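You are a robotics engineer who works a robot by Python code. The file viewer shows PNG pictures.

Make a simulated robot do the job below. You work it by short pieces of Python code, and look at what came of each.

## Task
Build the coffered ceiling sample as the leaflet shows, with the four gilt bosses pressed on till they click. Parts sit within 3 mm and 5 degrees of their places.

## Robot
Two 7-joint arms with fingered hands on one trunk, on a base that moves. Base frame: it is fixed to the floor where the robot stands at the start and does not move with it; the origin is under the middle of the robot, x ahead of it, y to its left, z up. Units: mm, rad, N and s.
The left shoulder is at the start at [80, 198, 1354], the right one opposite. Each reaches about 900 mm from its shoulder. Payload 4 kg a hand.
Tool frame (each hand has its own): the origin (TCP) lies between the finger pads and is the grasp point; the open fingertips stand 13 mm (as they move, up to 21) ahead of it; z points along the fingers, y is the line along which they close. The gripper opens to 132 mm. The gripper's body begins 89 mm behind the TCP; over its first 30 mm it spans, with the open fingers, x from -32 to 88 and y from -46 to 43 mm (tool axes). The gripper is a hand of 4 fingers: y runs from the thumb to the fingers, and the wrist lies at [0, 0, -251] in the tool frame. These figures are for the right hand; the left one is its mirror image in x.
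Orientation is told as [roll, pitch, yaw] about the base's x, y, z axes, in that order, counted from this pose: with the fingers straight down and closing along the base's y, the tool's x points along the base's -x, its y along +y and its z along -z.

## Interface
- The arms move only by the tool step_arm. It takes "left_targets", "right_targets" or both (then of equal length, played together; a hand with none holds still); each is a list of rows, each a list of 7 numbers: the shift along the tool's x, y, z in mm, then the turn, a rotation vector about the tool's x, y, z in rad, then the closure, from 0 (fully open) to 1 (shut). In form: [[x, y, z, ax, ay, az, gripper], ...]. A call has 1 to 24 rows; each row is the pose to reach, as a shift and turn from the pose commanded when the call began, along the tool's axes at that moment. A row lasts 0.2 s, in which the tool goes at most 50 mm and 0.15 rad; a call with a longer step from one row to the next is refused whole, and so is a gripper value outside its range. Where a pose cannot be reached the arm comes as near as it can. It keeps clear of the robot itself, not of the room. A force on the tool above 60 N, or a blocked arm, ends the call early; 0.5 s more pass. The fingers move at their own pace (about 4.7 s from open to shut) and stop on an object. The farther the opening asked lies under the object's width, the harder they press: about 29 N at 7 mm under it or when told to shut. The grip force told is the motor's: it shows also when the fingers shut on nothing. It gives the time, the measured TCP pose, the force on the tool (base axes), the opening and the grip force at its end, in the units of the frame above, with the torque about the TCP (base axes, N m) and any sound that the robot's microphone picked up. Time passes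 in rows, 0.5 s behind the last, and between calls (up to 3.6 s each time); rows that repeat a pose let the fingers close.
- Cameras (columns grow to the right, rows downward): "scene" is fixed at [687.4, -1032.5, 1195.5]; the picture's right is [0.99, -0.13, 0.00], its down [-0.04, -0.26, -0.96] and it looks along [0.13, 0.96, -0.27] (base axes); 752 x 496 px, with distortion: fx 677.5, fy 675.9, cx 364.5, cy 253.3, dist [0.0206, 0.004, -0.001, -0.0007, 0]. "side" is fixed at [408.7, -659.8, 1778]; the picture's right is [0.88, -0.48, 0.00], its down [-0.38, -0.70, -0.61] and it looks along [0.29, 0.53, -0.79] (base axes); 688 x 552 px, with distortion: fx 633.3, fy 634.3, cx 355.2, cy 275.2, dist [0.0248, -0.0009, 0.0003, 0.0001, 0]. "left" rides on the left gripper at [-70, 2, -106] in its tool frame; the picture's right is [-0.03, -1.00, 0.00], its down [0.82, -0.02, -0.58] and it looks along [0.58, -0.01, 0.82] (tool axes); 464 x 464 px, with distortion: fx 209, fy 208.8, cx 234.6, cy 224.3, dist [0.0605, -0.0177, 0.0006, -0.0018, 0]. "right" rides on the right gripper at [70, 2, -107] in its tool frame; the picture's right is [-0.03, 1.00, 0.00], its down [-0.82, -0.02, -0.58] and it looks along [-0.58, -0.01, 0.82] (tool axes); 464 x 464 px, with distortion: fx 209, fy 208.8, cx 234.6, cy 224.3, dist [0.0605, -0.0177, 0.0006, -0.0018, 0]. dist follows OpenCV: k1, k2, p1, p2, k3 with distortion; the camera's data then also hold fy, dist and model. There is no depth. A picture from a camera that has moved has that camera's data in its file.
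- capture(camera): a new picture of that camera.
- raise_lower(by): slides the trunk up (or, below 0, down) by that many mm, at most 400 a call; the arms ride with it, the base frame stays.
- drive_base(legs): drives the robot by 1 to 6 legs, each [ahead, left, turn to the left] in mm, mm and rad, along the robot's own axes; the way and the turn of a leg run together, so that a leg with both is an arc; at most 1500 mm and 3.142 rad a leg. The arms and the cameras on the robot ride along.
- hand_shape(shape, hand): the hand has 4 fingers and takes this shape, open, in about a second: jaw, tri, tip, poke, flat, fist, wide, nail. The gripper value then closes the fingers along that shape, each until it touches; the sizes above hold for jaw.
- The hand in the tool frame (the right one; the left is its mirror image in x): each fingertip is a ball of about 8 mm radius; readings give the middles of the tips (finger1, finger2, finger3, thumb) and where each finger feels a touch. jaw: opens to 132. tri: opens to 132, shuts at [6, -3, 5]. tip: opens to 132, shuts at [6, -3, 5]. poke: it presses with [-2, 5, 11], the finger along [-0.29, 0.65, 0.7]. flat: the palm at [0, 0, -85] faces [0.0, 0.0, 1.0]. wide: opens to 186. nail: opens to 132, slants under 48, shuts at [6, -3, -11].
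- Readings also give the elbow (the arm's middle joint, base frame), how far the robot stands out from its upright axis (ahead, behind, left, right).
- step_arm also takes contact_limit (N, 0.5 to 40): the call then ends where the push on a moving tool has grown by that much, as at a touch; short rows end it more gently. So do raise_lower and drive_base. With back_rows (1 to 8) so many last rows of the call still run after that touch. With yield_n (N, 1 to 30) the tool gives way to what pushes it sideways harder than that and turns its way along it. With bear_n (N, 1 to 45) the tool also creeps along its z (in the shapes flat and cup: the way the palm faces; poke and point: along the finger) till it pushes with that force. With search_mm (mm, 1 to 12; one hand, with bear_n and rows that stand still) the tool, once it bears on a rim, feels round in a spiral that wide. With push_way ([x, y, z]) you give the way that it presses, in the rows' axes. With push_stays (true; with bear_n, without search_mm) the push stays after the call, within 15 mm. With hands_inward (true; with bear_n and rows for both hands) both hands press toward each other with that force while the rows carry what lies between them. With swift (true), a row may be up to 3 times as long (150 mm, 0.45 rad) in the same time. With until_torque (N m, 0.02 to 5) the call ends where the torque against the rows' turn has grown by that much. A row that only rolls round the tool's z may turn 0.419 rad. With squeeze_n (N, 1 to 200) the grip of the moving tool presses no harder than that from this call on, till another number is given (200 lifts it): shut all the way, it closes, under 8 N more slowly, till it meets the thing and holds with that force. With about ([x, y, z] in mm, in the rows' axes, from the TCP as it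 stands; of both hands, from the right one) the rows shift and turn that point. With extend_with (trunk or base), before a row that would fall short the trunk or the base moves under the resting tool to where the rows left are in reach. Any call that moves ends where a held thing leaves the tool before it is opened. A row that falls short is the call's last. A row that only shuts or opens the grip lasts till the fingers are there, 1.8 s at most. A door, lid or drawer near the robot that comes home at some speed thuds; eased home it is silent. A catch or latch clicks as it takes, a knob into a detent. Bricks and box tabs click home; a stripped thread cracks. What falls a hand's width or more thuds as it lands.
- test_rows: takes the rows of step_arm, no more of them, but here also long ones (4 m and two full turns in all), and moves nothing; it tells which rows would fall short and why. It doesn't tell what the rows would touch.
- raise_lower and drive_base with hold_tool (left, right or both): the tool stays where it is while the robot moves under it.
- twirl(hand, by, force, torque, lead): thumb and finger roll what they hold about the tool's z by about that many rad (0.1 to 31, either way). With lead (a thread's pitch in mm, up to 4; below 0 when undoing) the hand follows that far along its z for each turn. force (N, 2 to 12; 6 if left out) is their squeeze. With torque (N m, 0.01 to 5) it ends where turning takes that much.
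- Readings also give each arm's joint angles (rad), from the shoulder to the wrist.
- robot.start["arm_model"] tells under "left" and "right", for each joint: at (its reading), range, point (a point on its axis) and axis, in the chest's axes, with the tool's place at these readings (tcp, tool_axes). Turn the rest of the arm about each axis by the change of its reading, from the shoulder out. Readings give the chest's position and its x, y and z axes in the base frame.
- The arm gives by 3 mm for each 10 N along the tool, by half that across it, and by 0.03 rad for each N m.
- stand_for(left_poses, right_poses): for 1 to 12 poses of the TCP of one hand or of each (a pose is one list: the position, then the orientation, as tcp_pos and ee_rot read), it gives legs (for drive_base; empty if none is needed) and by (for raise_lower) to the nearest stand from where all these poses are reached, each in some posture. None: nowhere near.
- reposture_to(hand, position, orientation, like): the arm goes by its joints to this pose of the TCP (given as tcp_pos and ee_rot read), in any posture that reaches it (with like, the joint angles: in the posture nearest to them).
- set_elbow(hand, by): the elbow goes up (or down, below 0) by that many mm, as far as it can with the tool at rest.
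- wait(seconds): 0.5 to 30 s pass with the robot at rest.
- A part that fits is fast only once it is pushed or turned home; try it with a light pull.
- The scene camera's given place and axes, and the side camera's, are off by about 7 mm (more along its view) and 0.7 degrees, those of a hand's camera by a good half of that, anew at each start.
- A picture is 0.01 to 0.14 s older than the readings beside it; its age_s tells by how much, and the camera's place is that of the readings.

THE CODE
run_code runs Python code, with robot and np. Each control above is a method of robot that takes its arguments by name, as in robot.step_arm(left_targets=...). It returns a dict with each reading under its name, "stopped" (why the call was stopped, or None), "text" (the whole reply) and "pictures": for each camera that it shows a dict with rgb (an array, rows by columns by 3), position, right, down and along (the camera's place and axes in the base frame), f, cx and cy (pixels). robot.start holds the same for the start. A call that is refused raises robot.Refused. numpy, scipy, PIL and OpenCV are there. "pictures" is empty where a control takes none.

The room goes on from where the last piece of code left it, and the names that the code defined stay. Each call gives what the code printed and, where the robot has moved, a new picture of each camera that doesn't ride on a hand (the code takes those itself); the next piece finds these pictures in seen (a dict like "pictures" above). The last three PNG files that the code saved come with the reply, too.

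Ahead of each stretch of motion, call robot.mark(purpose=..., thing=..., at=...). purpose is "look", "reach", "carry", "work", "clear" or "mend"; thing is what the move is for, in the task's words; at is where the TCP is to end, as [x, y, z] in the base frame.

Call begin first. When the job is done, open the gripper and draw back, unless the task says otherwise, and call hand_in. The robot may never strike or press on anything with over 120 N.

Request:
begin()

```text
The code runs in /workdir/runs/start0.
time_s: 0.0
left_tcp_pos: [361.9, 142.4, 1013.6]
left_ee_rot: [-0.002, -0.001, 0.0]
left_wrist_force: [0.4, -0.2, 0.0]
left_wrist_torque: [0.0, 0.01, 0.0]
left_gripper_width: 132.0
left_gripper_force: 0.0
left_shape: jaw
left_fingertips: [[-17.8, 74.6, 4.9], [18.2, 73.7, 5.0], [18.4, -74.2, 4.8], [-18.3, -74.7, 5.1]]
left_joint angles: [-0.195, -0.953, 1.66, 1.354, 1.848, 2.861, -2.67]
left_elbow: [80.0, 199.0, 1154.4]
right_tcp_pos: [352.6, -161.1, 1013.0]
right_ee_rot: [0.0, 0.0, 0.0]
right_wrist_force: [-1.1, -0.5, -0.5]
right_wrist_torque: [0.02, 0.01, -0.01]
right_gripper_width: 131.9
right_gripper_force: 0.1
right_shape: jaw
right_fingertips: [[18.7, 74.2, 5.1], [-18.3, 74.0, 4.4], [-17.6, -73.5, 4.6], [18.4, -73.9, 5.0]]
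right_joint angles: [-0.133, -1.007, 1.66, 1.41, 1.847, 2.861, 0.408]
right_elbow: [69.5, -198.9, 1153.9]
trunk travel left (down, up): [-764.0, 76.0]
robot x, y, heading: [2.4, 5.2, 0.0]
stands out: [456.0, 275.0, 287.0, 275.0]
chest position: [1.3, 0.6, 1353.3]
chest axes: [[1.0, 0.0, -0.0008], [0.0, 1.0, 0.0], [0.0008, 0.0, 1.0]]
at 0 s; pictures: scene, side
```

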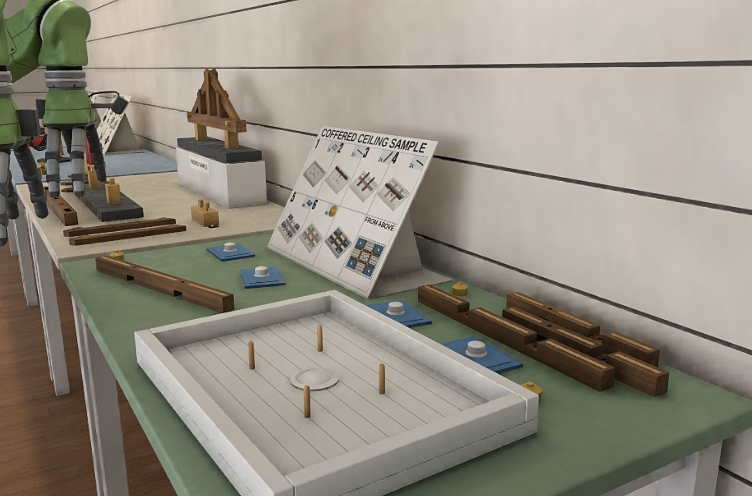

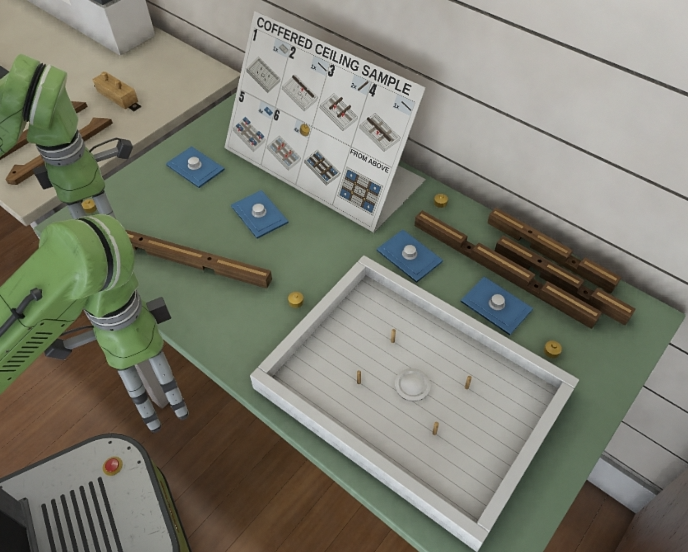

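```python
import cv2, json
from PIL import Image
print(robot.start.keys())
print(robot.start['arm_model'])
P={}
for c in ['scene','side','left','right']:
    r=robot.capture(camera=c)
    P[c]=r['pictures'][c]
    print(c,{k:v for k,v in P[c].items() if k!='rgb'})
def sv(im,name,box=None,s=1):
    if isinstance(im,dict): im=im['rgb']
    if box: im=im[box[1]:box[3],box[0]:box[2]]
    im=cv2.resize(np.ascontiguousarray(im),None,fx=s,fy=s,interpolation=cv2.INTER_CUBIC)
    Image.fromarray(im).save(name)
sv(P['side'],'a.png',(215,0,435,240),5)
sv(P['scene'],'b.png',(255,115,455,305),6)
sv(np.hstack([P['left']['rgb'],P['right']['rgb']]),'c.png',None,2)
```

```text
dict_keys(['stopped', 'text', 'time_s', 'left_tcp_pos', 'left_ee_rot', 'left_wrist_force', 'left_wrist_torque', 'left_gripper_width', 'left_gripper_force', 'left_shape', 'left_fingertips', 'left_joint angles', 'left_elbow', 'right_tcp_pos', 'right_ee_rot', 'right_wrist_force', 'right_wrist_torque', 'right_gripper_width', 'right_gripper_force', 'right_shape', 'right_fingertips', 'right_joint angles', 'right_elbow', 'trunk travel left (down, up)', 'robot x, y, heading', 'stands out', 'chest position', 'chest axes', 'pictures', 'arm_model'])
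{'left': {'at': [-0.19513, -0.95208, 1.65998, 1.3549, 1.84795, 2.8599, -2.66948], 'range': [[-1.8675, 1.8675], [-1.15192, 2.16421], [-0.45379, 1.65806], [0.03491, 2.56563], [-2.86234, 2.86234], [-2.86234, 2.86234], [-3.00197, 3.00197]], 'point': [[78.8, 197.6, 100.2], [78.9, 197.6, 0.2], [-55.2, 224.1, -97.3], [78.8, 197.6, -201.4], [180.0, 177.6, -186.9], [359.3, 142.2, -88.8], [359.5, 142.1, -158.8]], 'axis': [[-0.0008, 0.0, 1.0], [-0.1938, -0.981, -0.0001], [-0.1938, -0.981, -0.0001], [-0.1938, -0.981, -0.0001], [-0.8643, 0.1708, -0.4731], [-0.773, 0.3942, 0.4972], [-0.0032, 0.0014, 1.0]], 'slides': [False, False, False, False, False, False, False], 'tcp': [360.1, 141.8, -340.1], 'tool_axes': [[-1.0, -0.0003, -0.0032], [-0.0003, 1.0, -0.0014], [0.0032, -0.0014, -1.0]]}, 'right': {'at': [-0.1323, -1.00775, 1.65998, 1.40988, 1.84726, 2.86007, 0.40876], 'range': [[-1.8675, 1.8675], [-1.15192, 2.16421], [-0.45379, 1.65806], [0.03491, 2.56563], [-2.86234, 2.86234], [-2.86234, 2.86234], [-3.00197, 3.00197]], 'point': [[78.8, -197.5, 100.3], [78.9, -197.5, 0.2], [-61.8, -216.2, -89.5], [67.7, -199.0, -201.0], [169.9, -185.4, -186.7], [351.2, -161.3, -88.6], [351.3, -161.3, -158.6]], 'axis': [[0.0008, 0.0, -1.0], [0.1319, -0.9913, 0.0001], [0.1319, -0.9913, 0.0001], [0.1319, -0.9913, 0.0001], [0.8737, 0.1163, 0.4724], [0.7959, 0.3443, -0.498], [0.0026, 0.0005, -1.0]], 'slides': [False, False, False, False, False, False, False], 'tcp': [351.8, -161.2, -340.0], 'tool_axes': [[-1.0, 0.0002, -0.0025], [0.0002, 1.0, 0.0005], [0.0026, 0.0005, -1.0]]}}
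scene {'position': array([  687.4, -1032.5,  1195.5]), 'right': array([ 0.9912, -0.1324,  0.    ]), 'down': array([-0.0353, -0.2641, -0.9638]), 'along': array([ 0.1276,  0.9554, -0.2665]), 'f': 677.5, 'cx': 364.5, 'cy': 253.3, 'fy': 675.9, 'dist': array([ 0.0206,  0.004 , -0.001 , -0.0007,  0.    ]), 'model': 'radial', 'age_s': 0.034}
side {'position': array([ 408.7, -659.8, 1778. ]), 'right': array([ 0.8792, -0.4765,  0.    ]), 'down': array([-0.3783, -0.6982, -0.6078]), 'along': array([ 0.2896,  0.5344, -0.7941]), 'f': 633.3, 'cx': 355.2, 'cy': 275.2, 'fy': 634.3, 'dist': array([ 0.0248, -0.0009,  0.0003,  0.0001,  0.    ]), 'model': 'radial', 'age_s': 0.04}
left {'position': array([ 432.3,  144.7, 1120.5]), 'right': array([ 2.720e-02, -9.997e-01,  8.000e-04]), 'down': array([-0.8166, -0.0217,  0.5768]), 'along': array([-0.5766, -0.0164, -0.8168]), 'f': 209.0, 'cx': 234.6, 'cy': 224.3, 'fy': 208.8, 'dist': array([ 0.0605, -0.0177,  0.0006, -0.0018,  0.    ]), 'model': 'radial', 'age_s': 0.049}
right {'position': array([ 283.1, -159.6, 1119.5]), 'right': array([ 2.600e-02,  9.997e-01, -6.000e-04]), 'down': array([ 0.8155, -0.0208,  0.5784]), 'along': array([ 0.5781, -0.0155, -0.8158]), 'f': 209.0, 'cx': 234.6, 'cy': 224.3, 'fy': 208.8, 'dist': array([ 0.0605, -0.0177,  0.0006, -0.0018,  0.    ]), 'model': 'radial', 'age_s': 0.053}
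at 0 s; pictures: a.png, b.png, c.png
```

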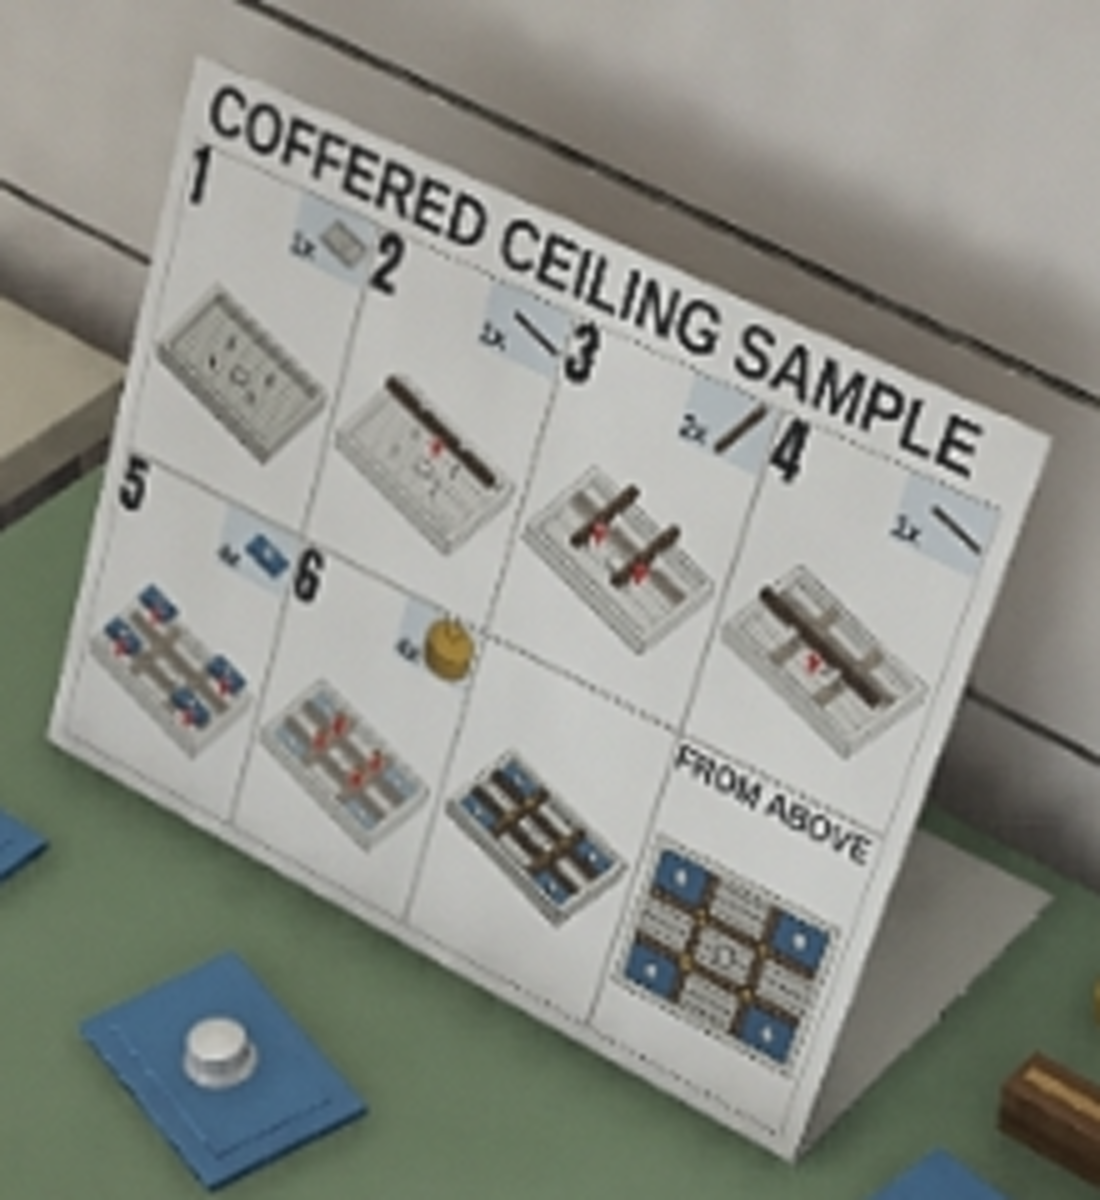

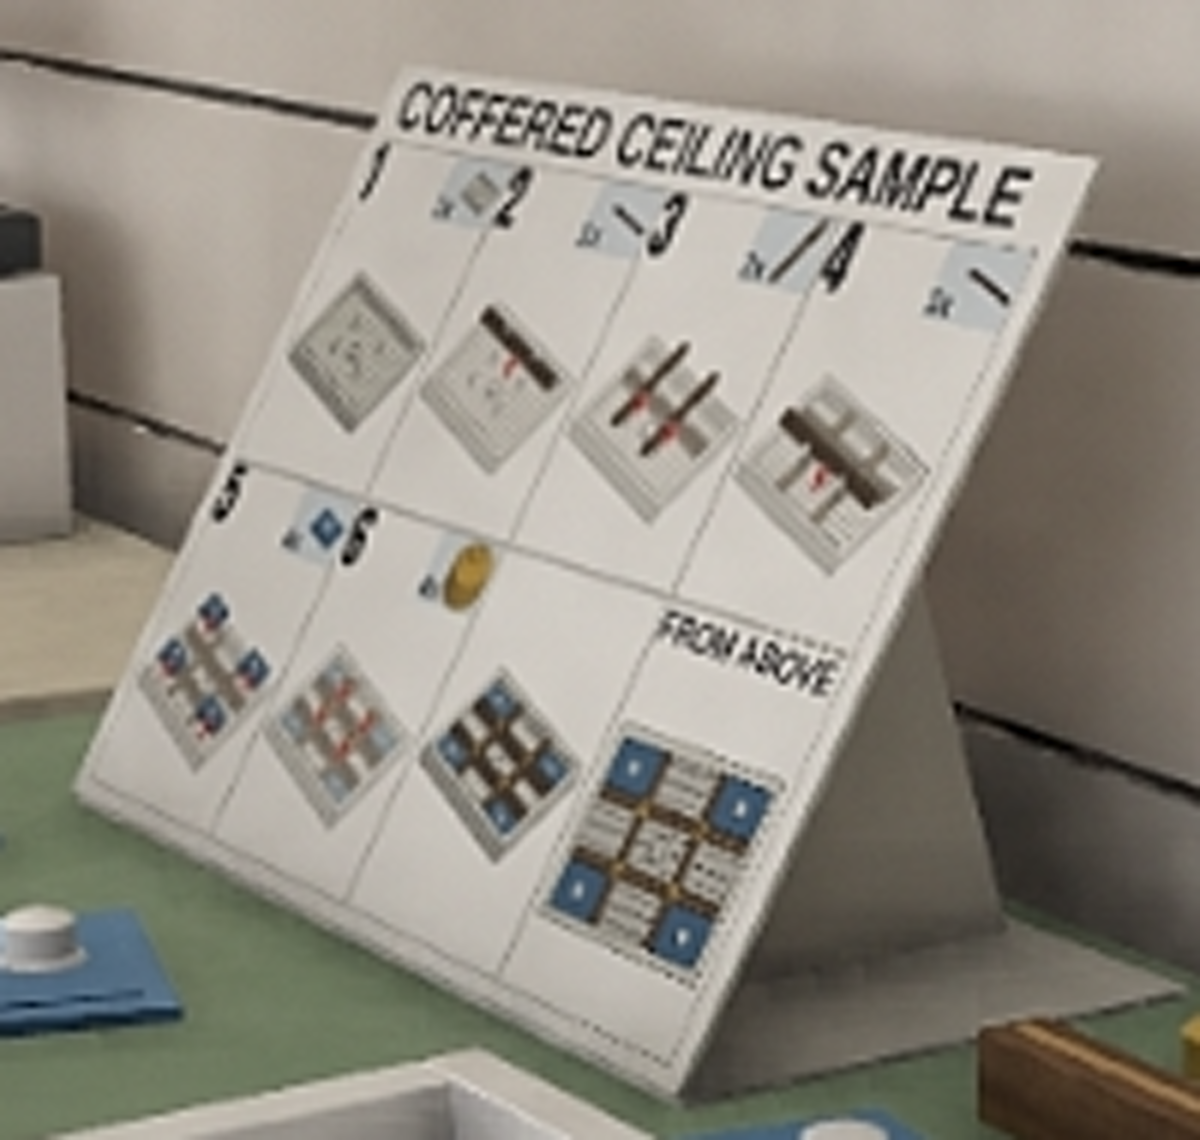

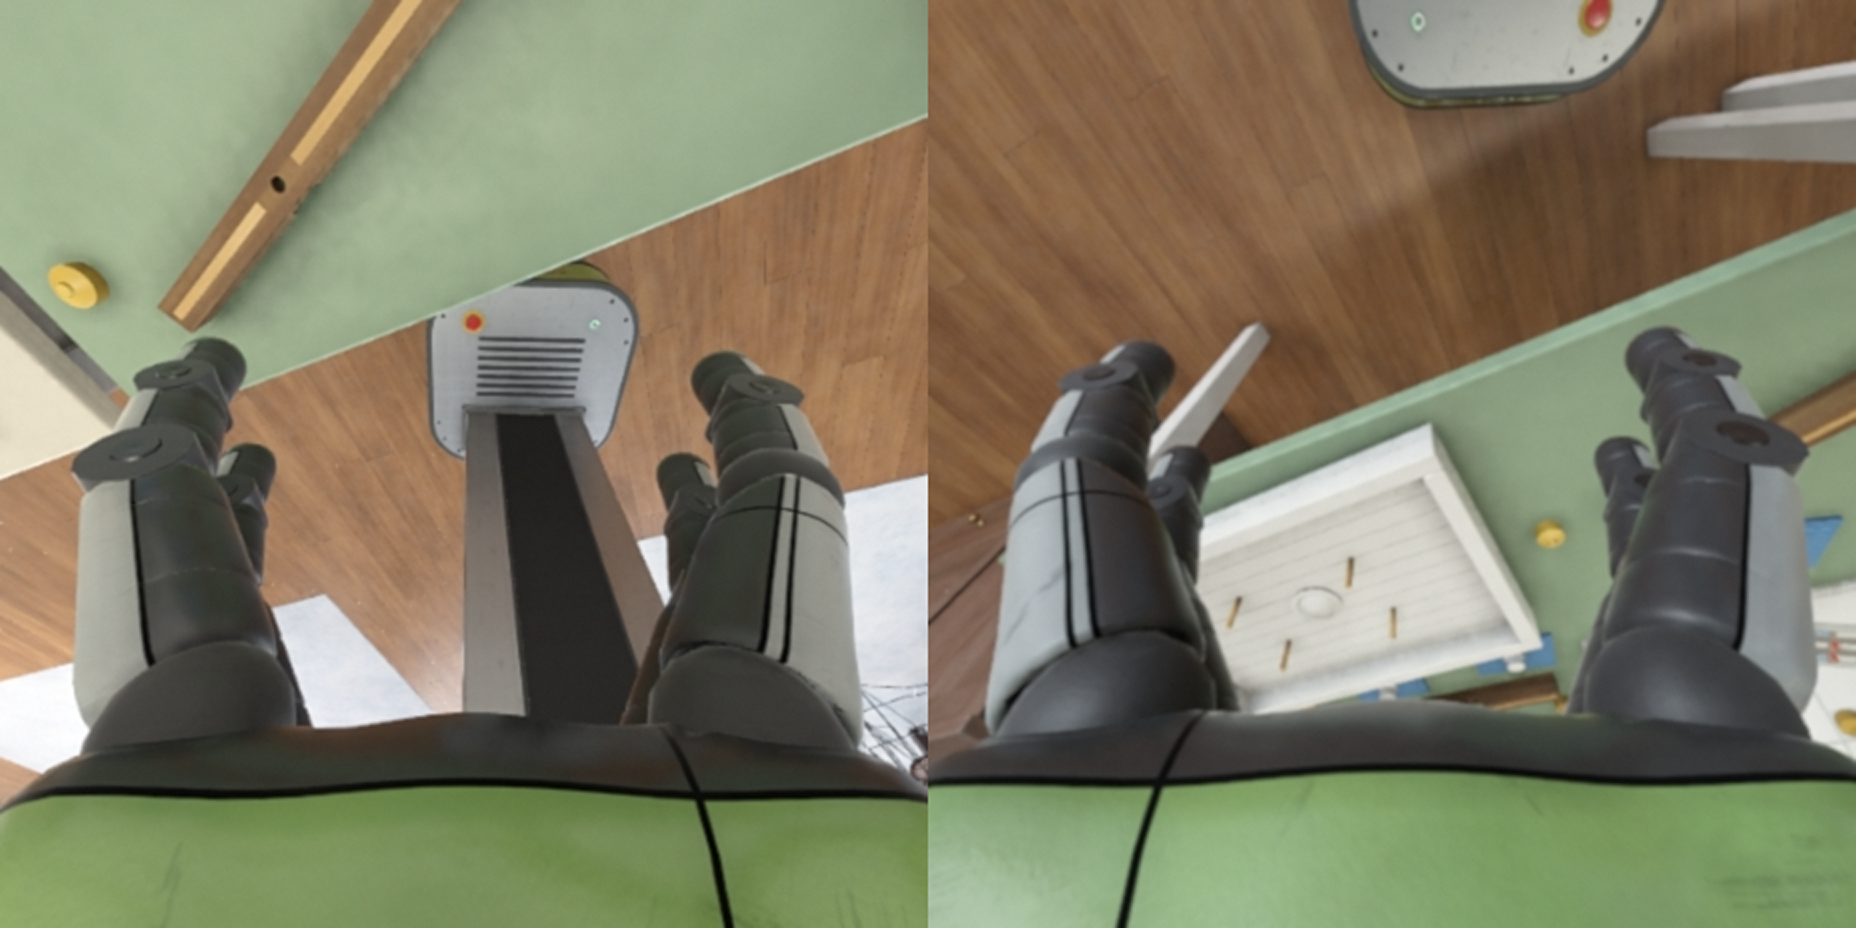

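```python
def cap(c,n=1):
    ims=[];p=None
    for i in range(n):
        p=robot.capture(camera=c)['pictures'][c]; ims.append(p['rgb'].astype(np.float32))
    p=dict(p); p['rgb']=np.clip(np.mean(ims,0)+.5,0,255).astype(np.uint8); return p
for c in ['scene','side','left','right']: P[c]=cap(c,6)
P0=dict(P)
def svg(im,name,box,s,step=10,gain=1.0):
    if isinstance(im,dict): im=im['rgb']
    x0,y0,x1,y1=box
    im=im[y0:y1,x0:x1]
    im=np.clip(255*(im/255.0)**(1/gain),0,255).astype(np.uint8)
    im=cv2.resize(np.ascontiguousarray(im),None,fx=s,fy=s,interpolation=cv2.INTER_CUBIC)
    for x in range((x0+step-1)//step*step,x1,step):
        X=int((x-x0+.5)*s); cv2.line(im,(X,0),(X,8),(255,0,0),1)
        if x%(2*step)==0: cv2.putText(im,str(x),(X-12,20),0,0.4,(255,0,0),1)
    for y in range((y0+step-1)//step*step,y1,step):
        Y=int((y-y0+.5)*s); cv2.line(im,(0,Y),(8,Y),(255,0,0),1)
        if y%(2*step)==0: cv2.putText(im,str(y),(10,Y+4),0,0.4,(255,0,0),1)
    Image.fromarray(im).save(name)
sv(P['side'],'a.png',(365,180,645,370),5)
sv(P['scene'],'b.png',(360,265,690,415),5)
sv(P['side'],'c.png',(60,130,320,330),5)
print(robot.capture(camera='side')['text'])
```

```text
taken
at 0 s; pictures: a.png, b.png, c.png
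```

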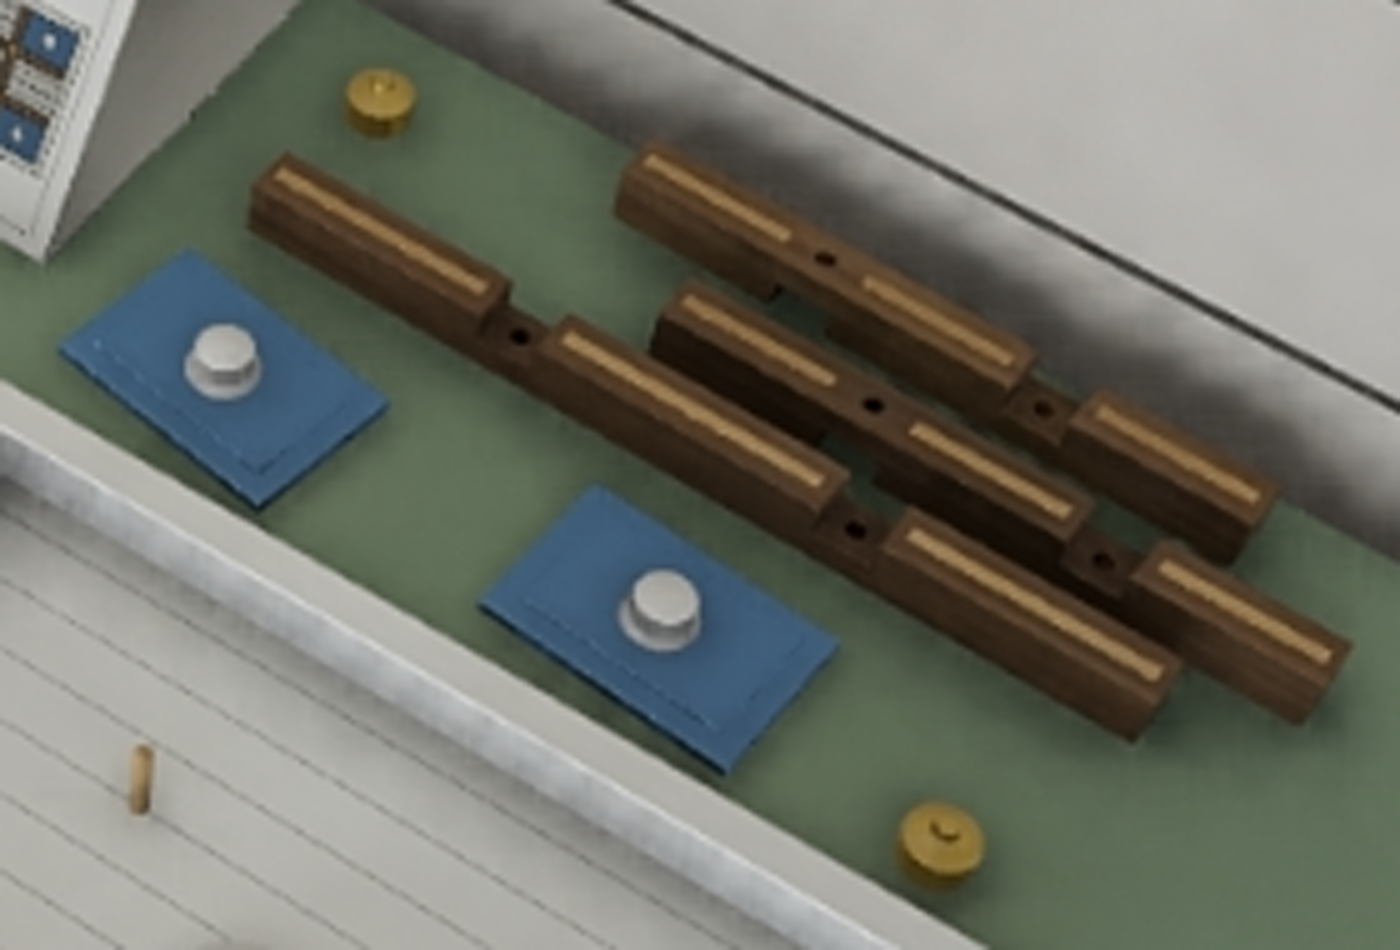

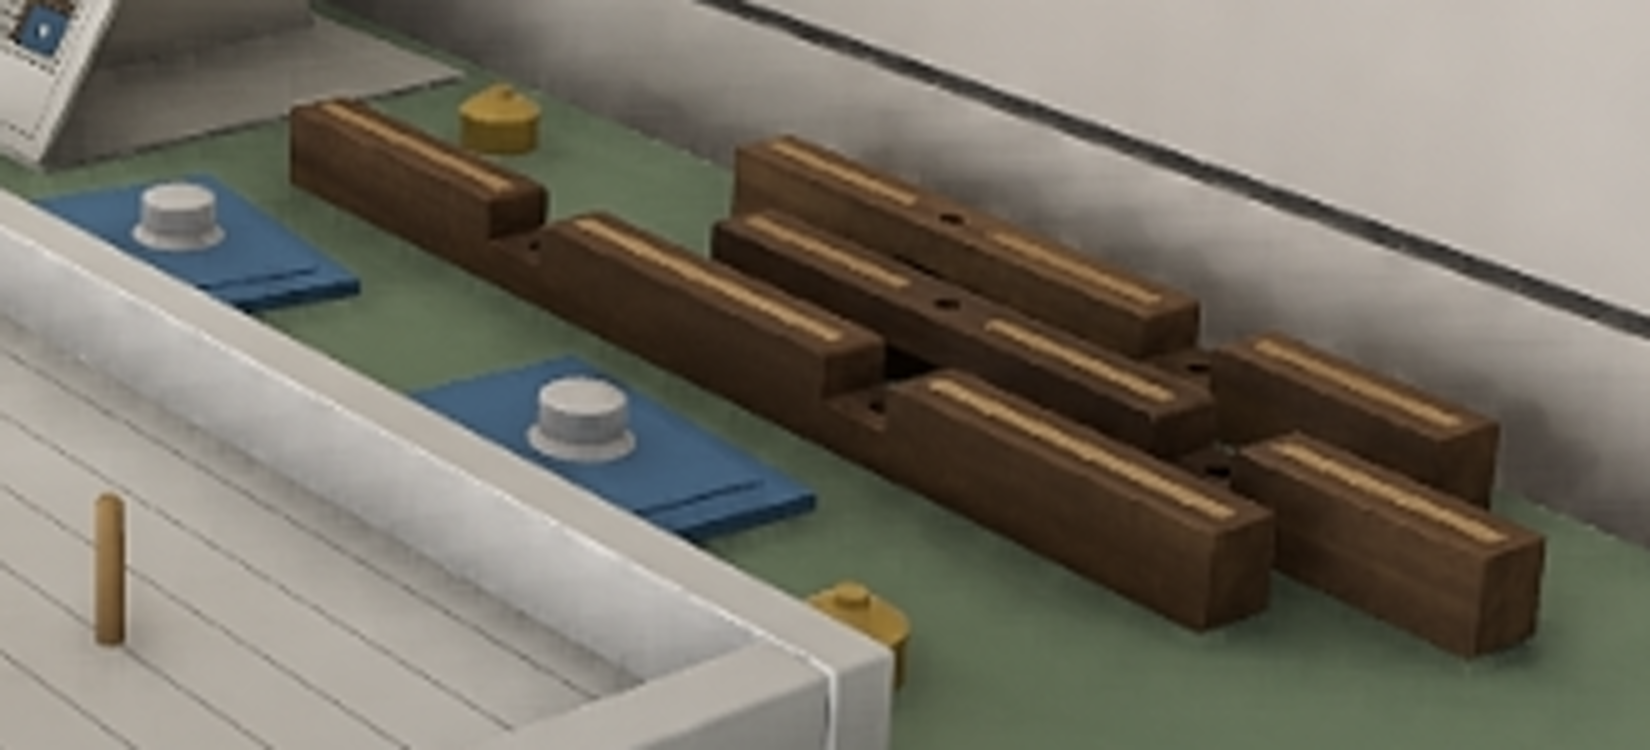

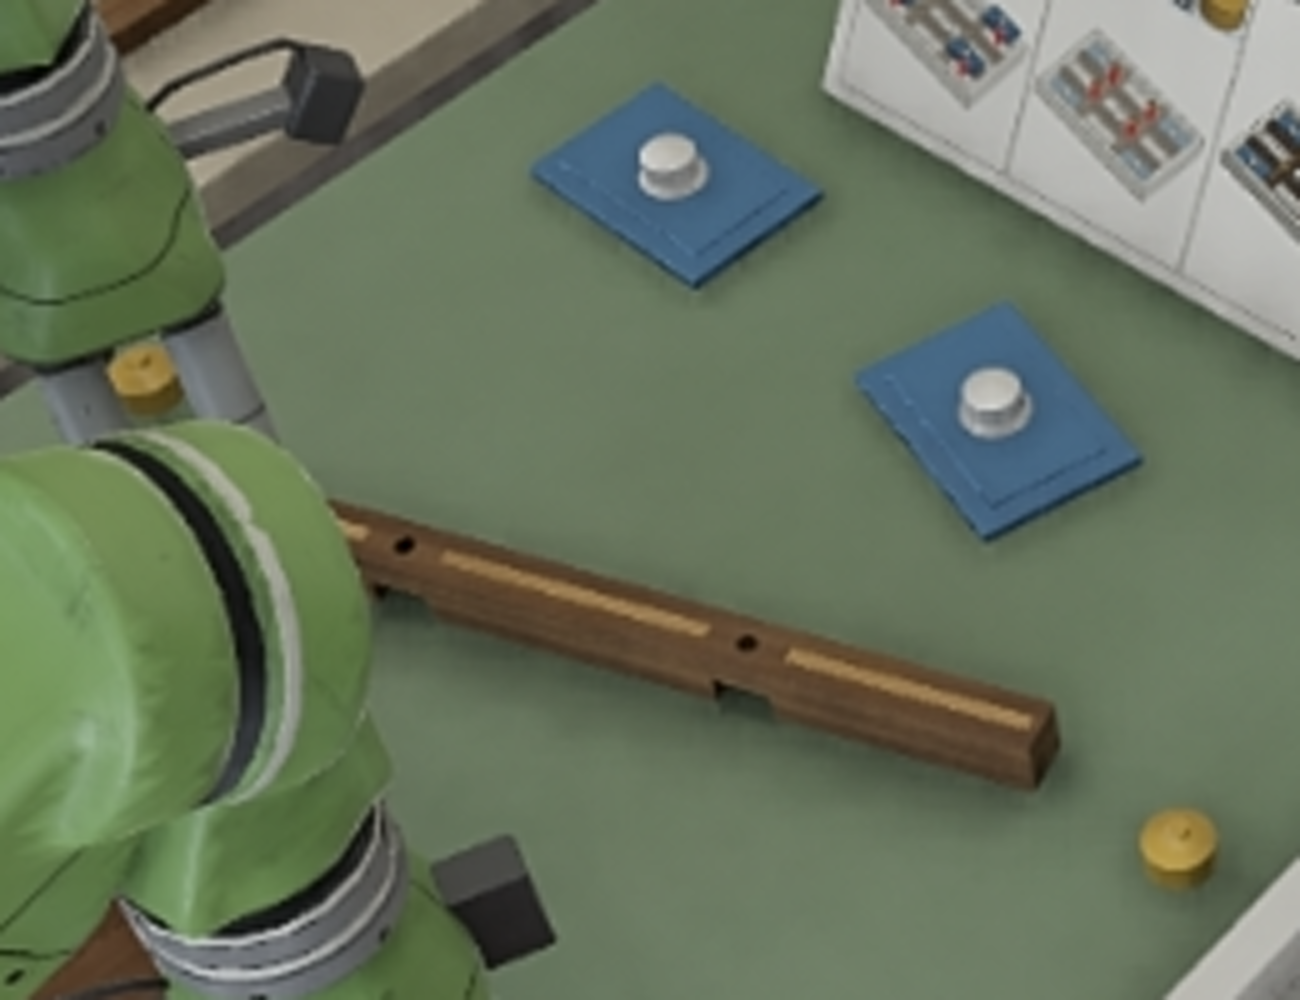

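```python
sv(P['side'],'a.png',(240,245,590,552),4)
sv(P['scene'],'b.png',(125,280,550,496),4)
# rectify the leaflet
src=np.float32([[215+198/5,57/5],[215+1051/5,436/5],[215+795/5,1160/5],[215+50/5,740/5]])-0.4
H=cv2.getPerspectiveTransform(src,np.float32([[0,0],[1600,0],[1600,1150],[0,1150]]))
Image.fromarray(cv2.warpPerspective(P['side']['rgb'],H,(1600,1150),flags=cv2.INTER_LANCZOS4)).save('c.png')
```

```text
at 0 s; pictures: a.png, b.png, c.png
```

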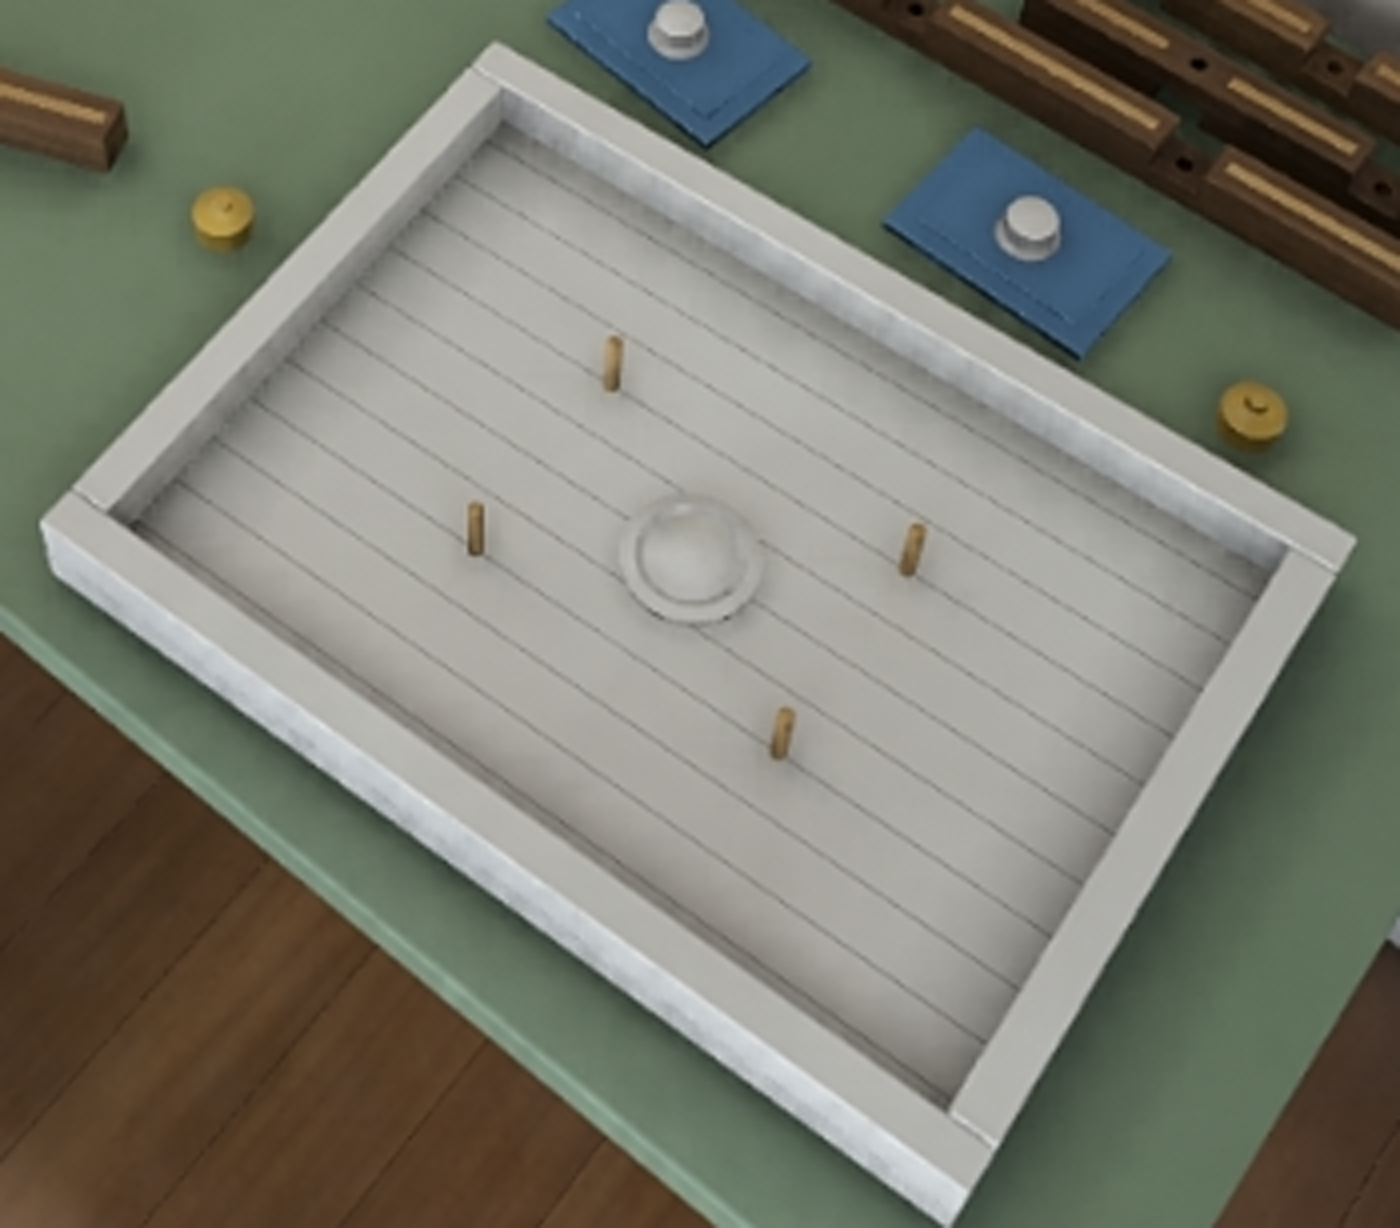

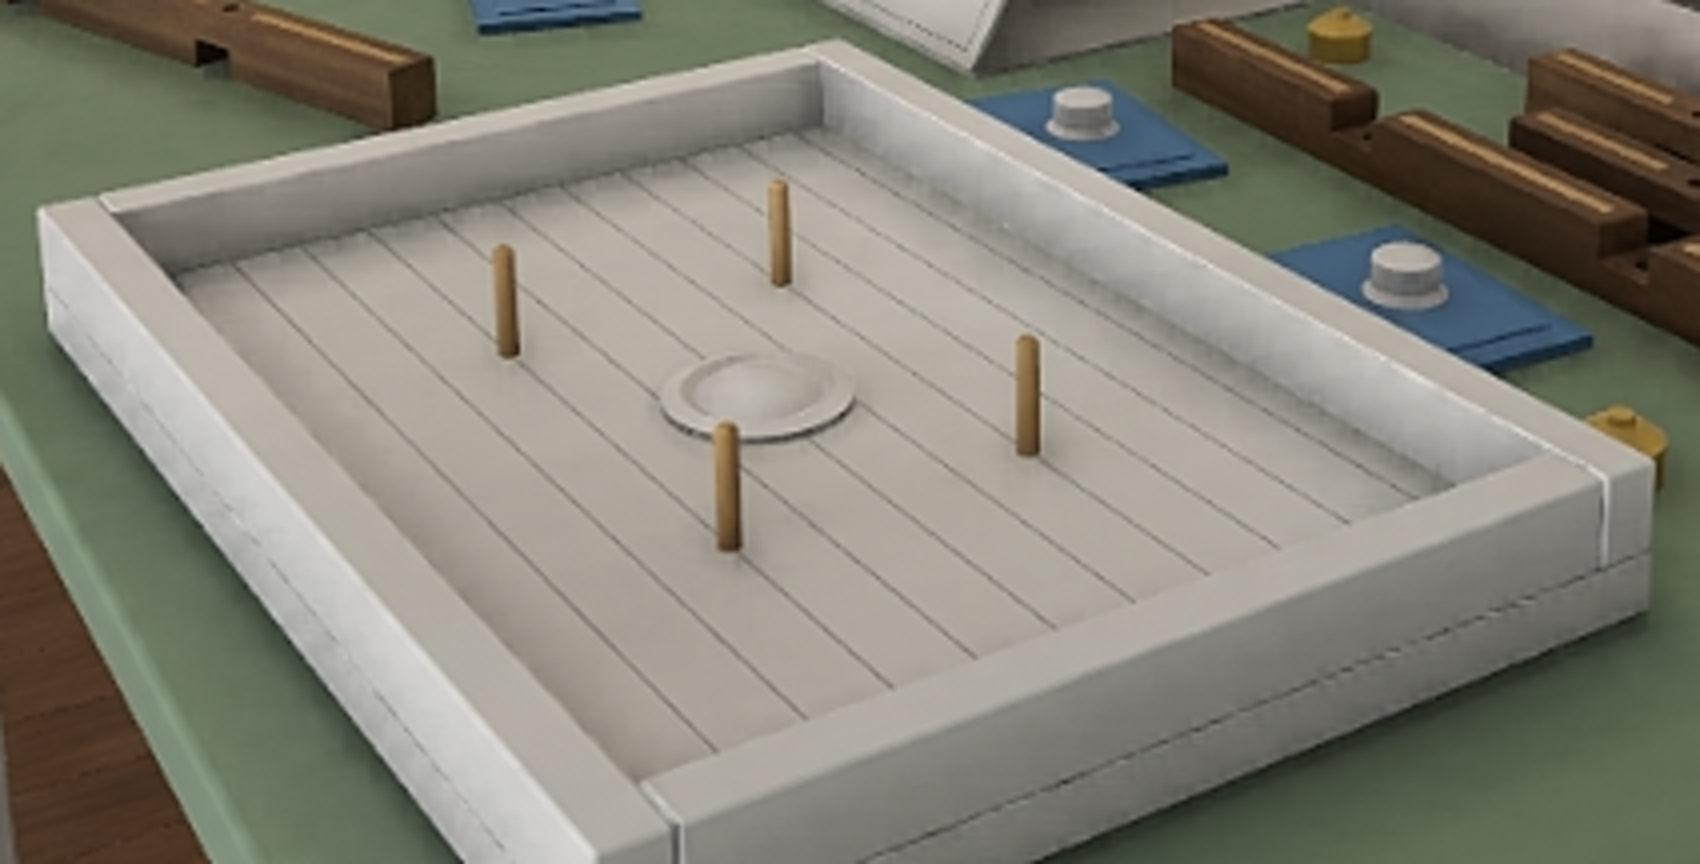

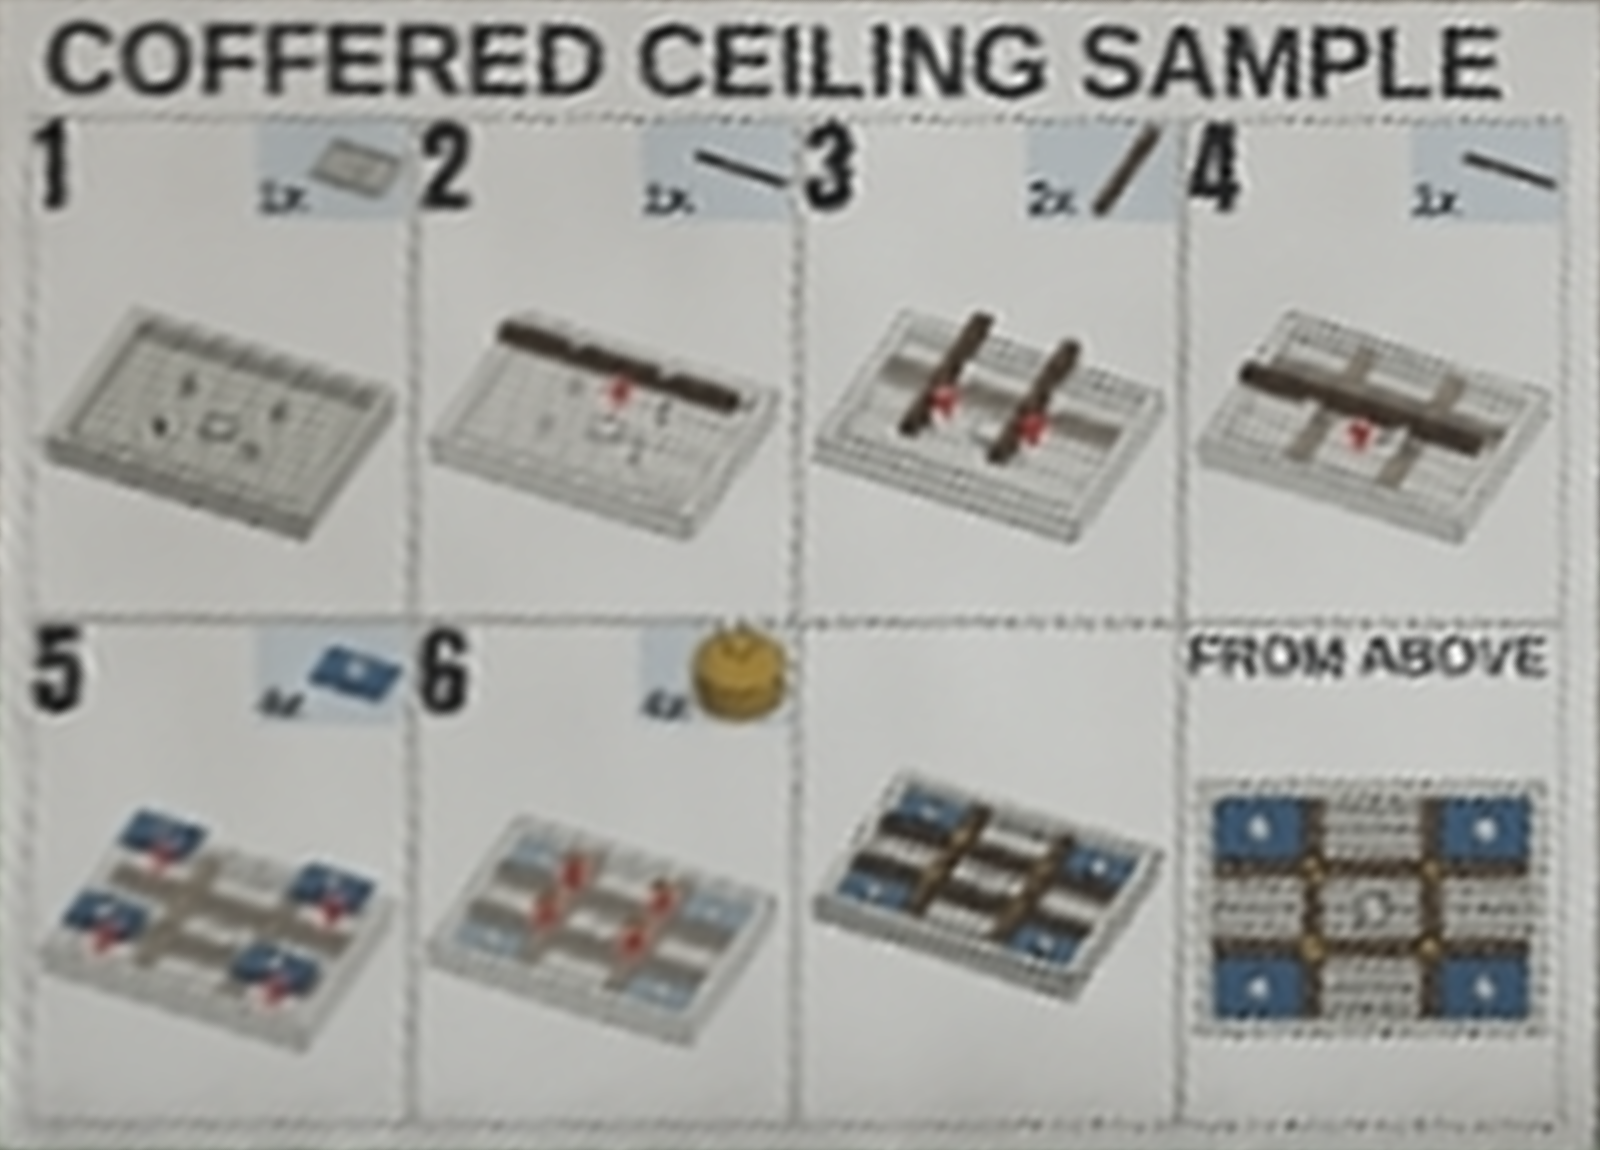

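```python
from scipy.spatial.transform import Rotation as Rot
from scipy.optimize import least_squares
np.set_printoptions(precision=2,suppress=True,linewidth=150)
def Kof(p): return np.array([[p['f'],0,p['cx']],[0,p['fy'],p['cy']],[0,0,1.]])
def Rof(p):
    R=np.array([p['right'],p['down'],p['along']],float).T
    u,s,v=np.linalg.svd(R); return u@v
def ray(p,uv):
    n=cv2.undistortPointsIter(np.array([[uv]],float),Kof(p),np.array(p['dist'],float),None,None,(3,50,1e-9))[0,0]
    d=Rof(p)@np.array([n[0],n[1],1]); return np.array(p['position'],float),d/np.linalg.norm(d)
def proj(p,X):
    X=np.array(X,float); Y=(np.atleast_2d(X)-np.array(p['position']))@Rof(p)
    x=Y[:,0]/Y[:,2];y=Y[:,1]/Y[:,2];k1,k2,p1,p2,k3=p['dist'];r2=x*x+y*y
    r2c=np.minimum(r2,3.5)
    f=1+k1*r2c+k2*r2c**2
    xd=x*f+2*p1*x*y+p2*(r2+2*x*x);yd=y*f+p1*(r2+2*y*y)+2*p2*x*y
    o=np.c_[p['f']*xd+p['cx'],p['fy']*yd+p['cy']]
    return o[0] if X.ndim==1 else o
def onz(p,uv,z):
    o,d=ray(p,uv); return o+d*(z-o[2])/d[2]
def tri(obs):
    A=np.zeros((3,3));b=np.zeros(3)
    for p,uv in obs:
        o,d=ray(p,uv);M=np.eye(3)-np.outer(d,d);A+=M;b+=M@o
    X=np.linalg.solve(A,b)
    return X,[proj(p,X)-np.array(uv) for p,uv in obs]
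def cv(X,Y,x0,y0,s): return (x0+(X+.5)/s-.5,y0+(Y+.5)/s-.5)
sA=lambda X,Y:cv(X,Y,240,245,4); cA=lambda X,Y:cv(X,Y,125,280,4)
sB=lambda X,Y:cv(X,Y,365,180,5); cB=lambda X,Y:cv(X,Y,360,265,5)
sC=lambda X,Y:cv(X,Y,60,130,5)
pts={
'pegFL_top':(sA(614,341),cA(778,184)),'pegFL_bot':(sA(610,386),cA(781,283)),
'pegFR_top':(sA(917,529),cA(1027,339)),'pegFR_bot':(sA(908,571),cA(1028,452)),
'pegNL_top':(sA(476,507),cA(503,248)),'pegNL_bot':(sA(476,551),cA(509,353)),
'pegNR_top':(sA(787,713),cA(726,426)),'pegNR_bot':(sA(779,754),cA(729,546)),
'cFL':(sA(496,41),cA(838,39)),'cFR':(sA(1356,541),cA(1654,462)),'cNL':(sA(41,524),cA(38,210)),'cNR':(sA(968,1192),cA(596,853)),
'iFL':(sA(503,89),cA(820,62)),'iFR':(sA(1291,545),cA(1552,451)),'iNL':(sA(107,510),cA(116,213)),'iNR':(sA(951,1110),cA(642,783)),
'A_h1':(sB(520,336),cB(536,245)),'A_h2':(sB(855,529),cB(879,406)),
'S1_h1':(sB(873,405),cB(946,303)),'S1_h2':(sB(1103,560),cB(1218,470)),
'S2_h1':(sB(825,259),cB(951,218)),'S2_h2':(sB(1043,409),cB(1197,368)),
'A_e1':(sB(252,188),cB(291,106)),'A_e2':(sB(1147,702),cB(1213,532)),'A_e3':(sB(1183,661),cB(1273,512)),'A_e2b':(sB(1133,741),cB(1203,632)),
'knob3':(sB(224,347),cB(177,195)),'knob4':(sB(665,596),cB(583,394)),
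'boss3':(sB(383,79),cB(503,89)),'boss4':(sB(945,824),cB(853,590)),
'B_h2':(sC(747,642),cA(230,8)),'B_e':(sC(1035,737),cA(388,69)),'B_e2':(sC(1054,702),cA(433,56)),
}
T={}
for k,(a,b) in pts.items():
    X,e=tri([(P['side'],a),(P['scene'],b)]);T[k]=X;print(k,X,e)
```

```text
pegFL_top [ 742.31 -176.44  858.54] [array([-1.14,  0.98]), array([ 1.73, -0.84])]
pegFL_bot [ 742.45 -176.54  822.28] [array([-0.99,  0.86]), array([ 1.53, -0.75])]
pegFR_top [ 805.06 -312.7   859.72] [array([-0.86,  0.68]), array([ 1.36, -0.68])]
pegFR_bot [ 805.73 -313.65  823.92] [array([-0.97,  0.79]), array([ 1.58, -0.8 ])]
pegNL_top [ 652.09 -218.4   857.92] [array([-1.18,  1.14]), array([ 1.94, -0.9 ])]
pegNL_bot [ 652.14 -219.15  821.68] [array([-1.  ,  0.98]), array([ 1.69, -0.79])]
pegNR_top [ 715.45 -354.39  858.52] [array([-0.96,  0.89]), array([ 1.68, -0.82])]
pegNR_bot [ 715.34 -355.54  822.63] [array([-0.87,  0.83]), array([ 1.57, -0.78])]
cFL [779.3   -2.93 851.62] [array([-1.61,  1.33]), array([ 2.19, -1.09])]
cFR [ 962.05 -398.97  853.33] [array([-0.68,  0.4 ]), array([ 1.06, -0.52])]
cNL [ 493.55 -134.28  845.81] [array([-1.3 ,  1.39]), array([ 2.21, -0.89])]
cNR [ 678.37 -529.72  848.78] [array([-0.48,  0.54]), array([ 1.08, -0.56])]
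iFL [769.3  -28.88 850.85] [array([-1.35,  1.12]), array([ 1.87, -0.92])]
iFR [ 937.8  -387.79  852.66] [array([-0.81,  0.5 ]), array([ 1.25, -0.62])]
iNL [ 520.16 -141.31  846.03] [array([-1.23,  1.29]), array([ 2.07, -0.86])]
iNR [ 688.87 -504.39  848.17] [array([-0.7 ,  0.75]), array([ 1.51, -0.77])]
A_h1 [982.58 -61.76 821.93] [array([-1.6,  1.1]), array([ 2.12, -1.11])]
A_h2 [1040.34 -198.79  821.74] [array([-1.18,  0.71]), array([ 1.64, -0.83])]
S1_h1 [1073.48 -162.42  836.4 ] [array([-1.14,  0.67]), array([ 1.53, -0.78])]
S1_h2 [1111.57 -254.15  822.89] [array([-1.08,  0.57]), array([ 1.51, -0.73])]
S2_h1 [1102.89  -95.08  836.71] [array([-1.2 ,  0.72]), array([ 1.56, -0.81])]
S2_h2 [1138.44 -188.04  823.39] [array([-1.26,  0.68]), array([ 1.7 , -0.84])]
A_e1 [925.66  45.92 834.81] [array([-1.08,  0.8 ]), array([ 1.39, -0.72])]
A_e2 [1077.37 -314.45  834.46] [array([-0.11,  0.06]), array([ 0.16, -0.08])]
A_e3 [1097.57 -307.67  836.14] [array([-0.86,  0.43]), array([ 1.23, -0.59])]
A_e2b [1078.1  -315.58  808.7 ] [array([-0.84,  0.44]), array([ 1.23, -0.59])]
knob3 [875.96 -14.28 826.48] [array([-1.28,  0.98]), array([ 1.73, -0.88])]
knob4 [ 956.91 -192.76  827.24] [array([-0.97,  0.65]), array([ 1.37, -0.7 ])]
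boss3 [1009.53   77.71  827.41] [array([-1.28,  0.9 ]), array([ 1.61, -0.85])]
boss4 [ 985.95 -317.44  826.61] [array([-0.57,  0.34]), array([ 0.85, -0.42])]
B_h2 [522.94 148.52 827.43] [array([-1.79,  1.69]), array([ 2.52, -1.06])]
B_e [599.77  51.32 829.48] [array([-2.47,  2.34]), array([ 3.58, -1.62])]
B_e2 [615.19  64.75 828.88] [array([-1.57,  1.45]), array([ 2.24, -1.01])]
at 0 s; pictures: none, as the robot has not moved
```

```python
sv(P['right'],'a.png',(120,195,345,365),6)
sv(P['left'],'b.png',(0,0,330,240),4)
sv(P['scene'],'c.png',(0,220,300,496),4)
```

```text
at 0 s; pictures: a.png, b.png, c.png
```

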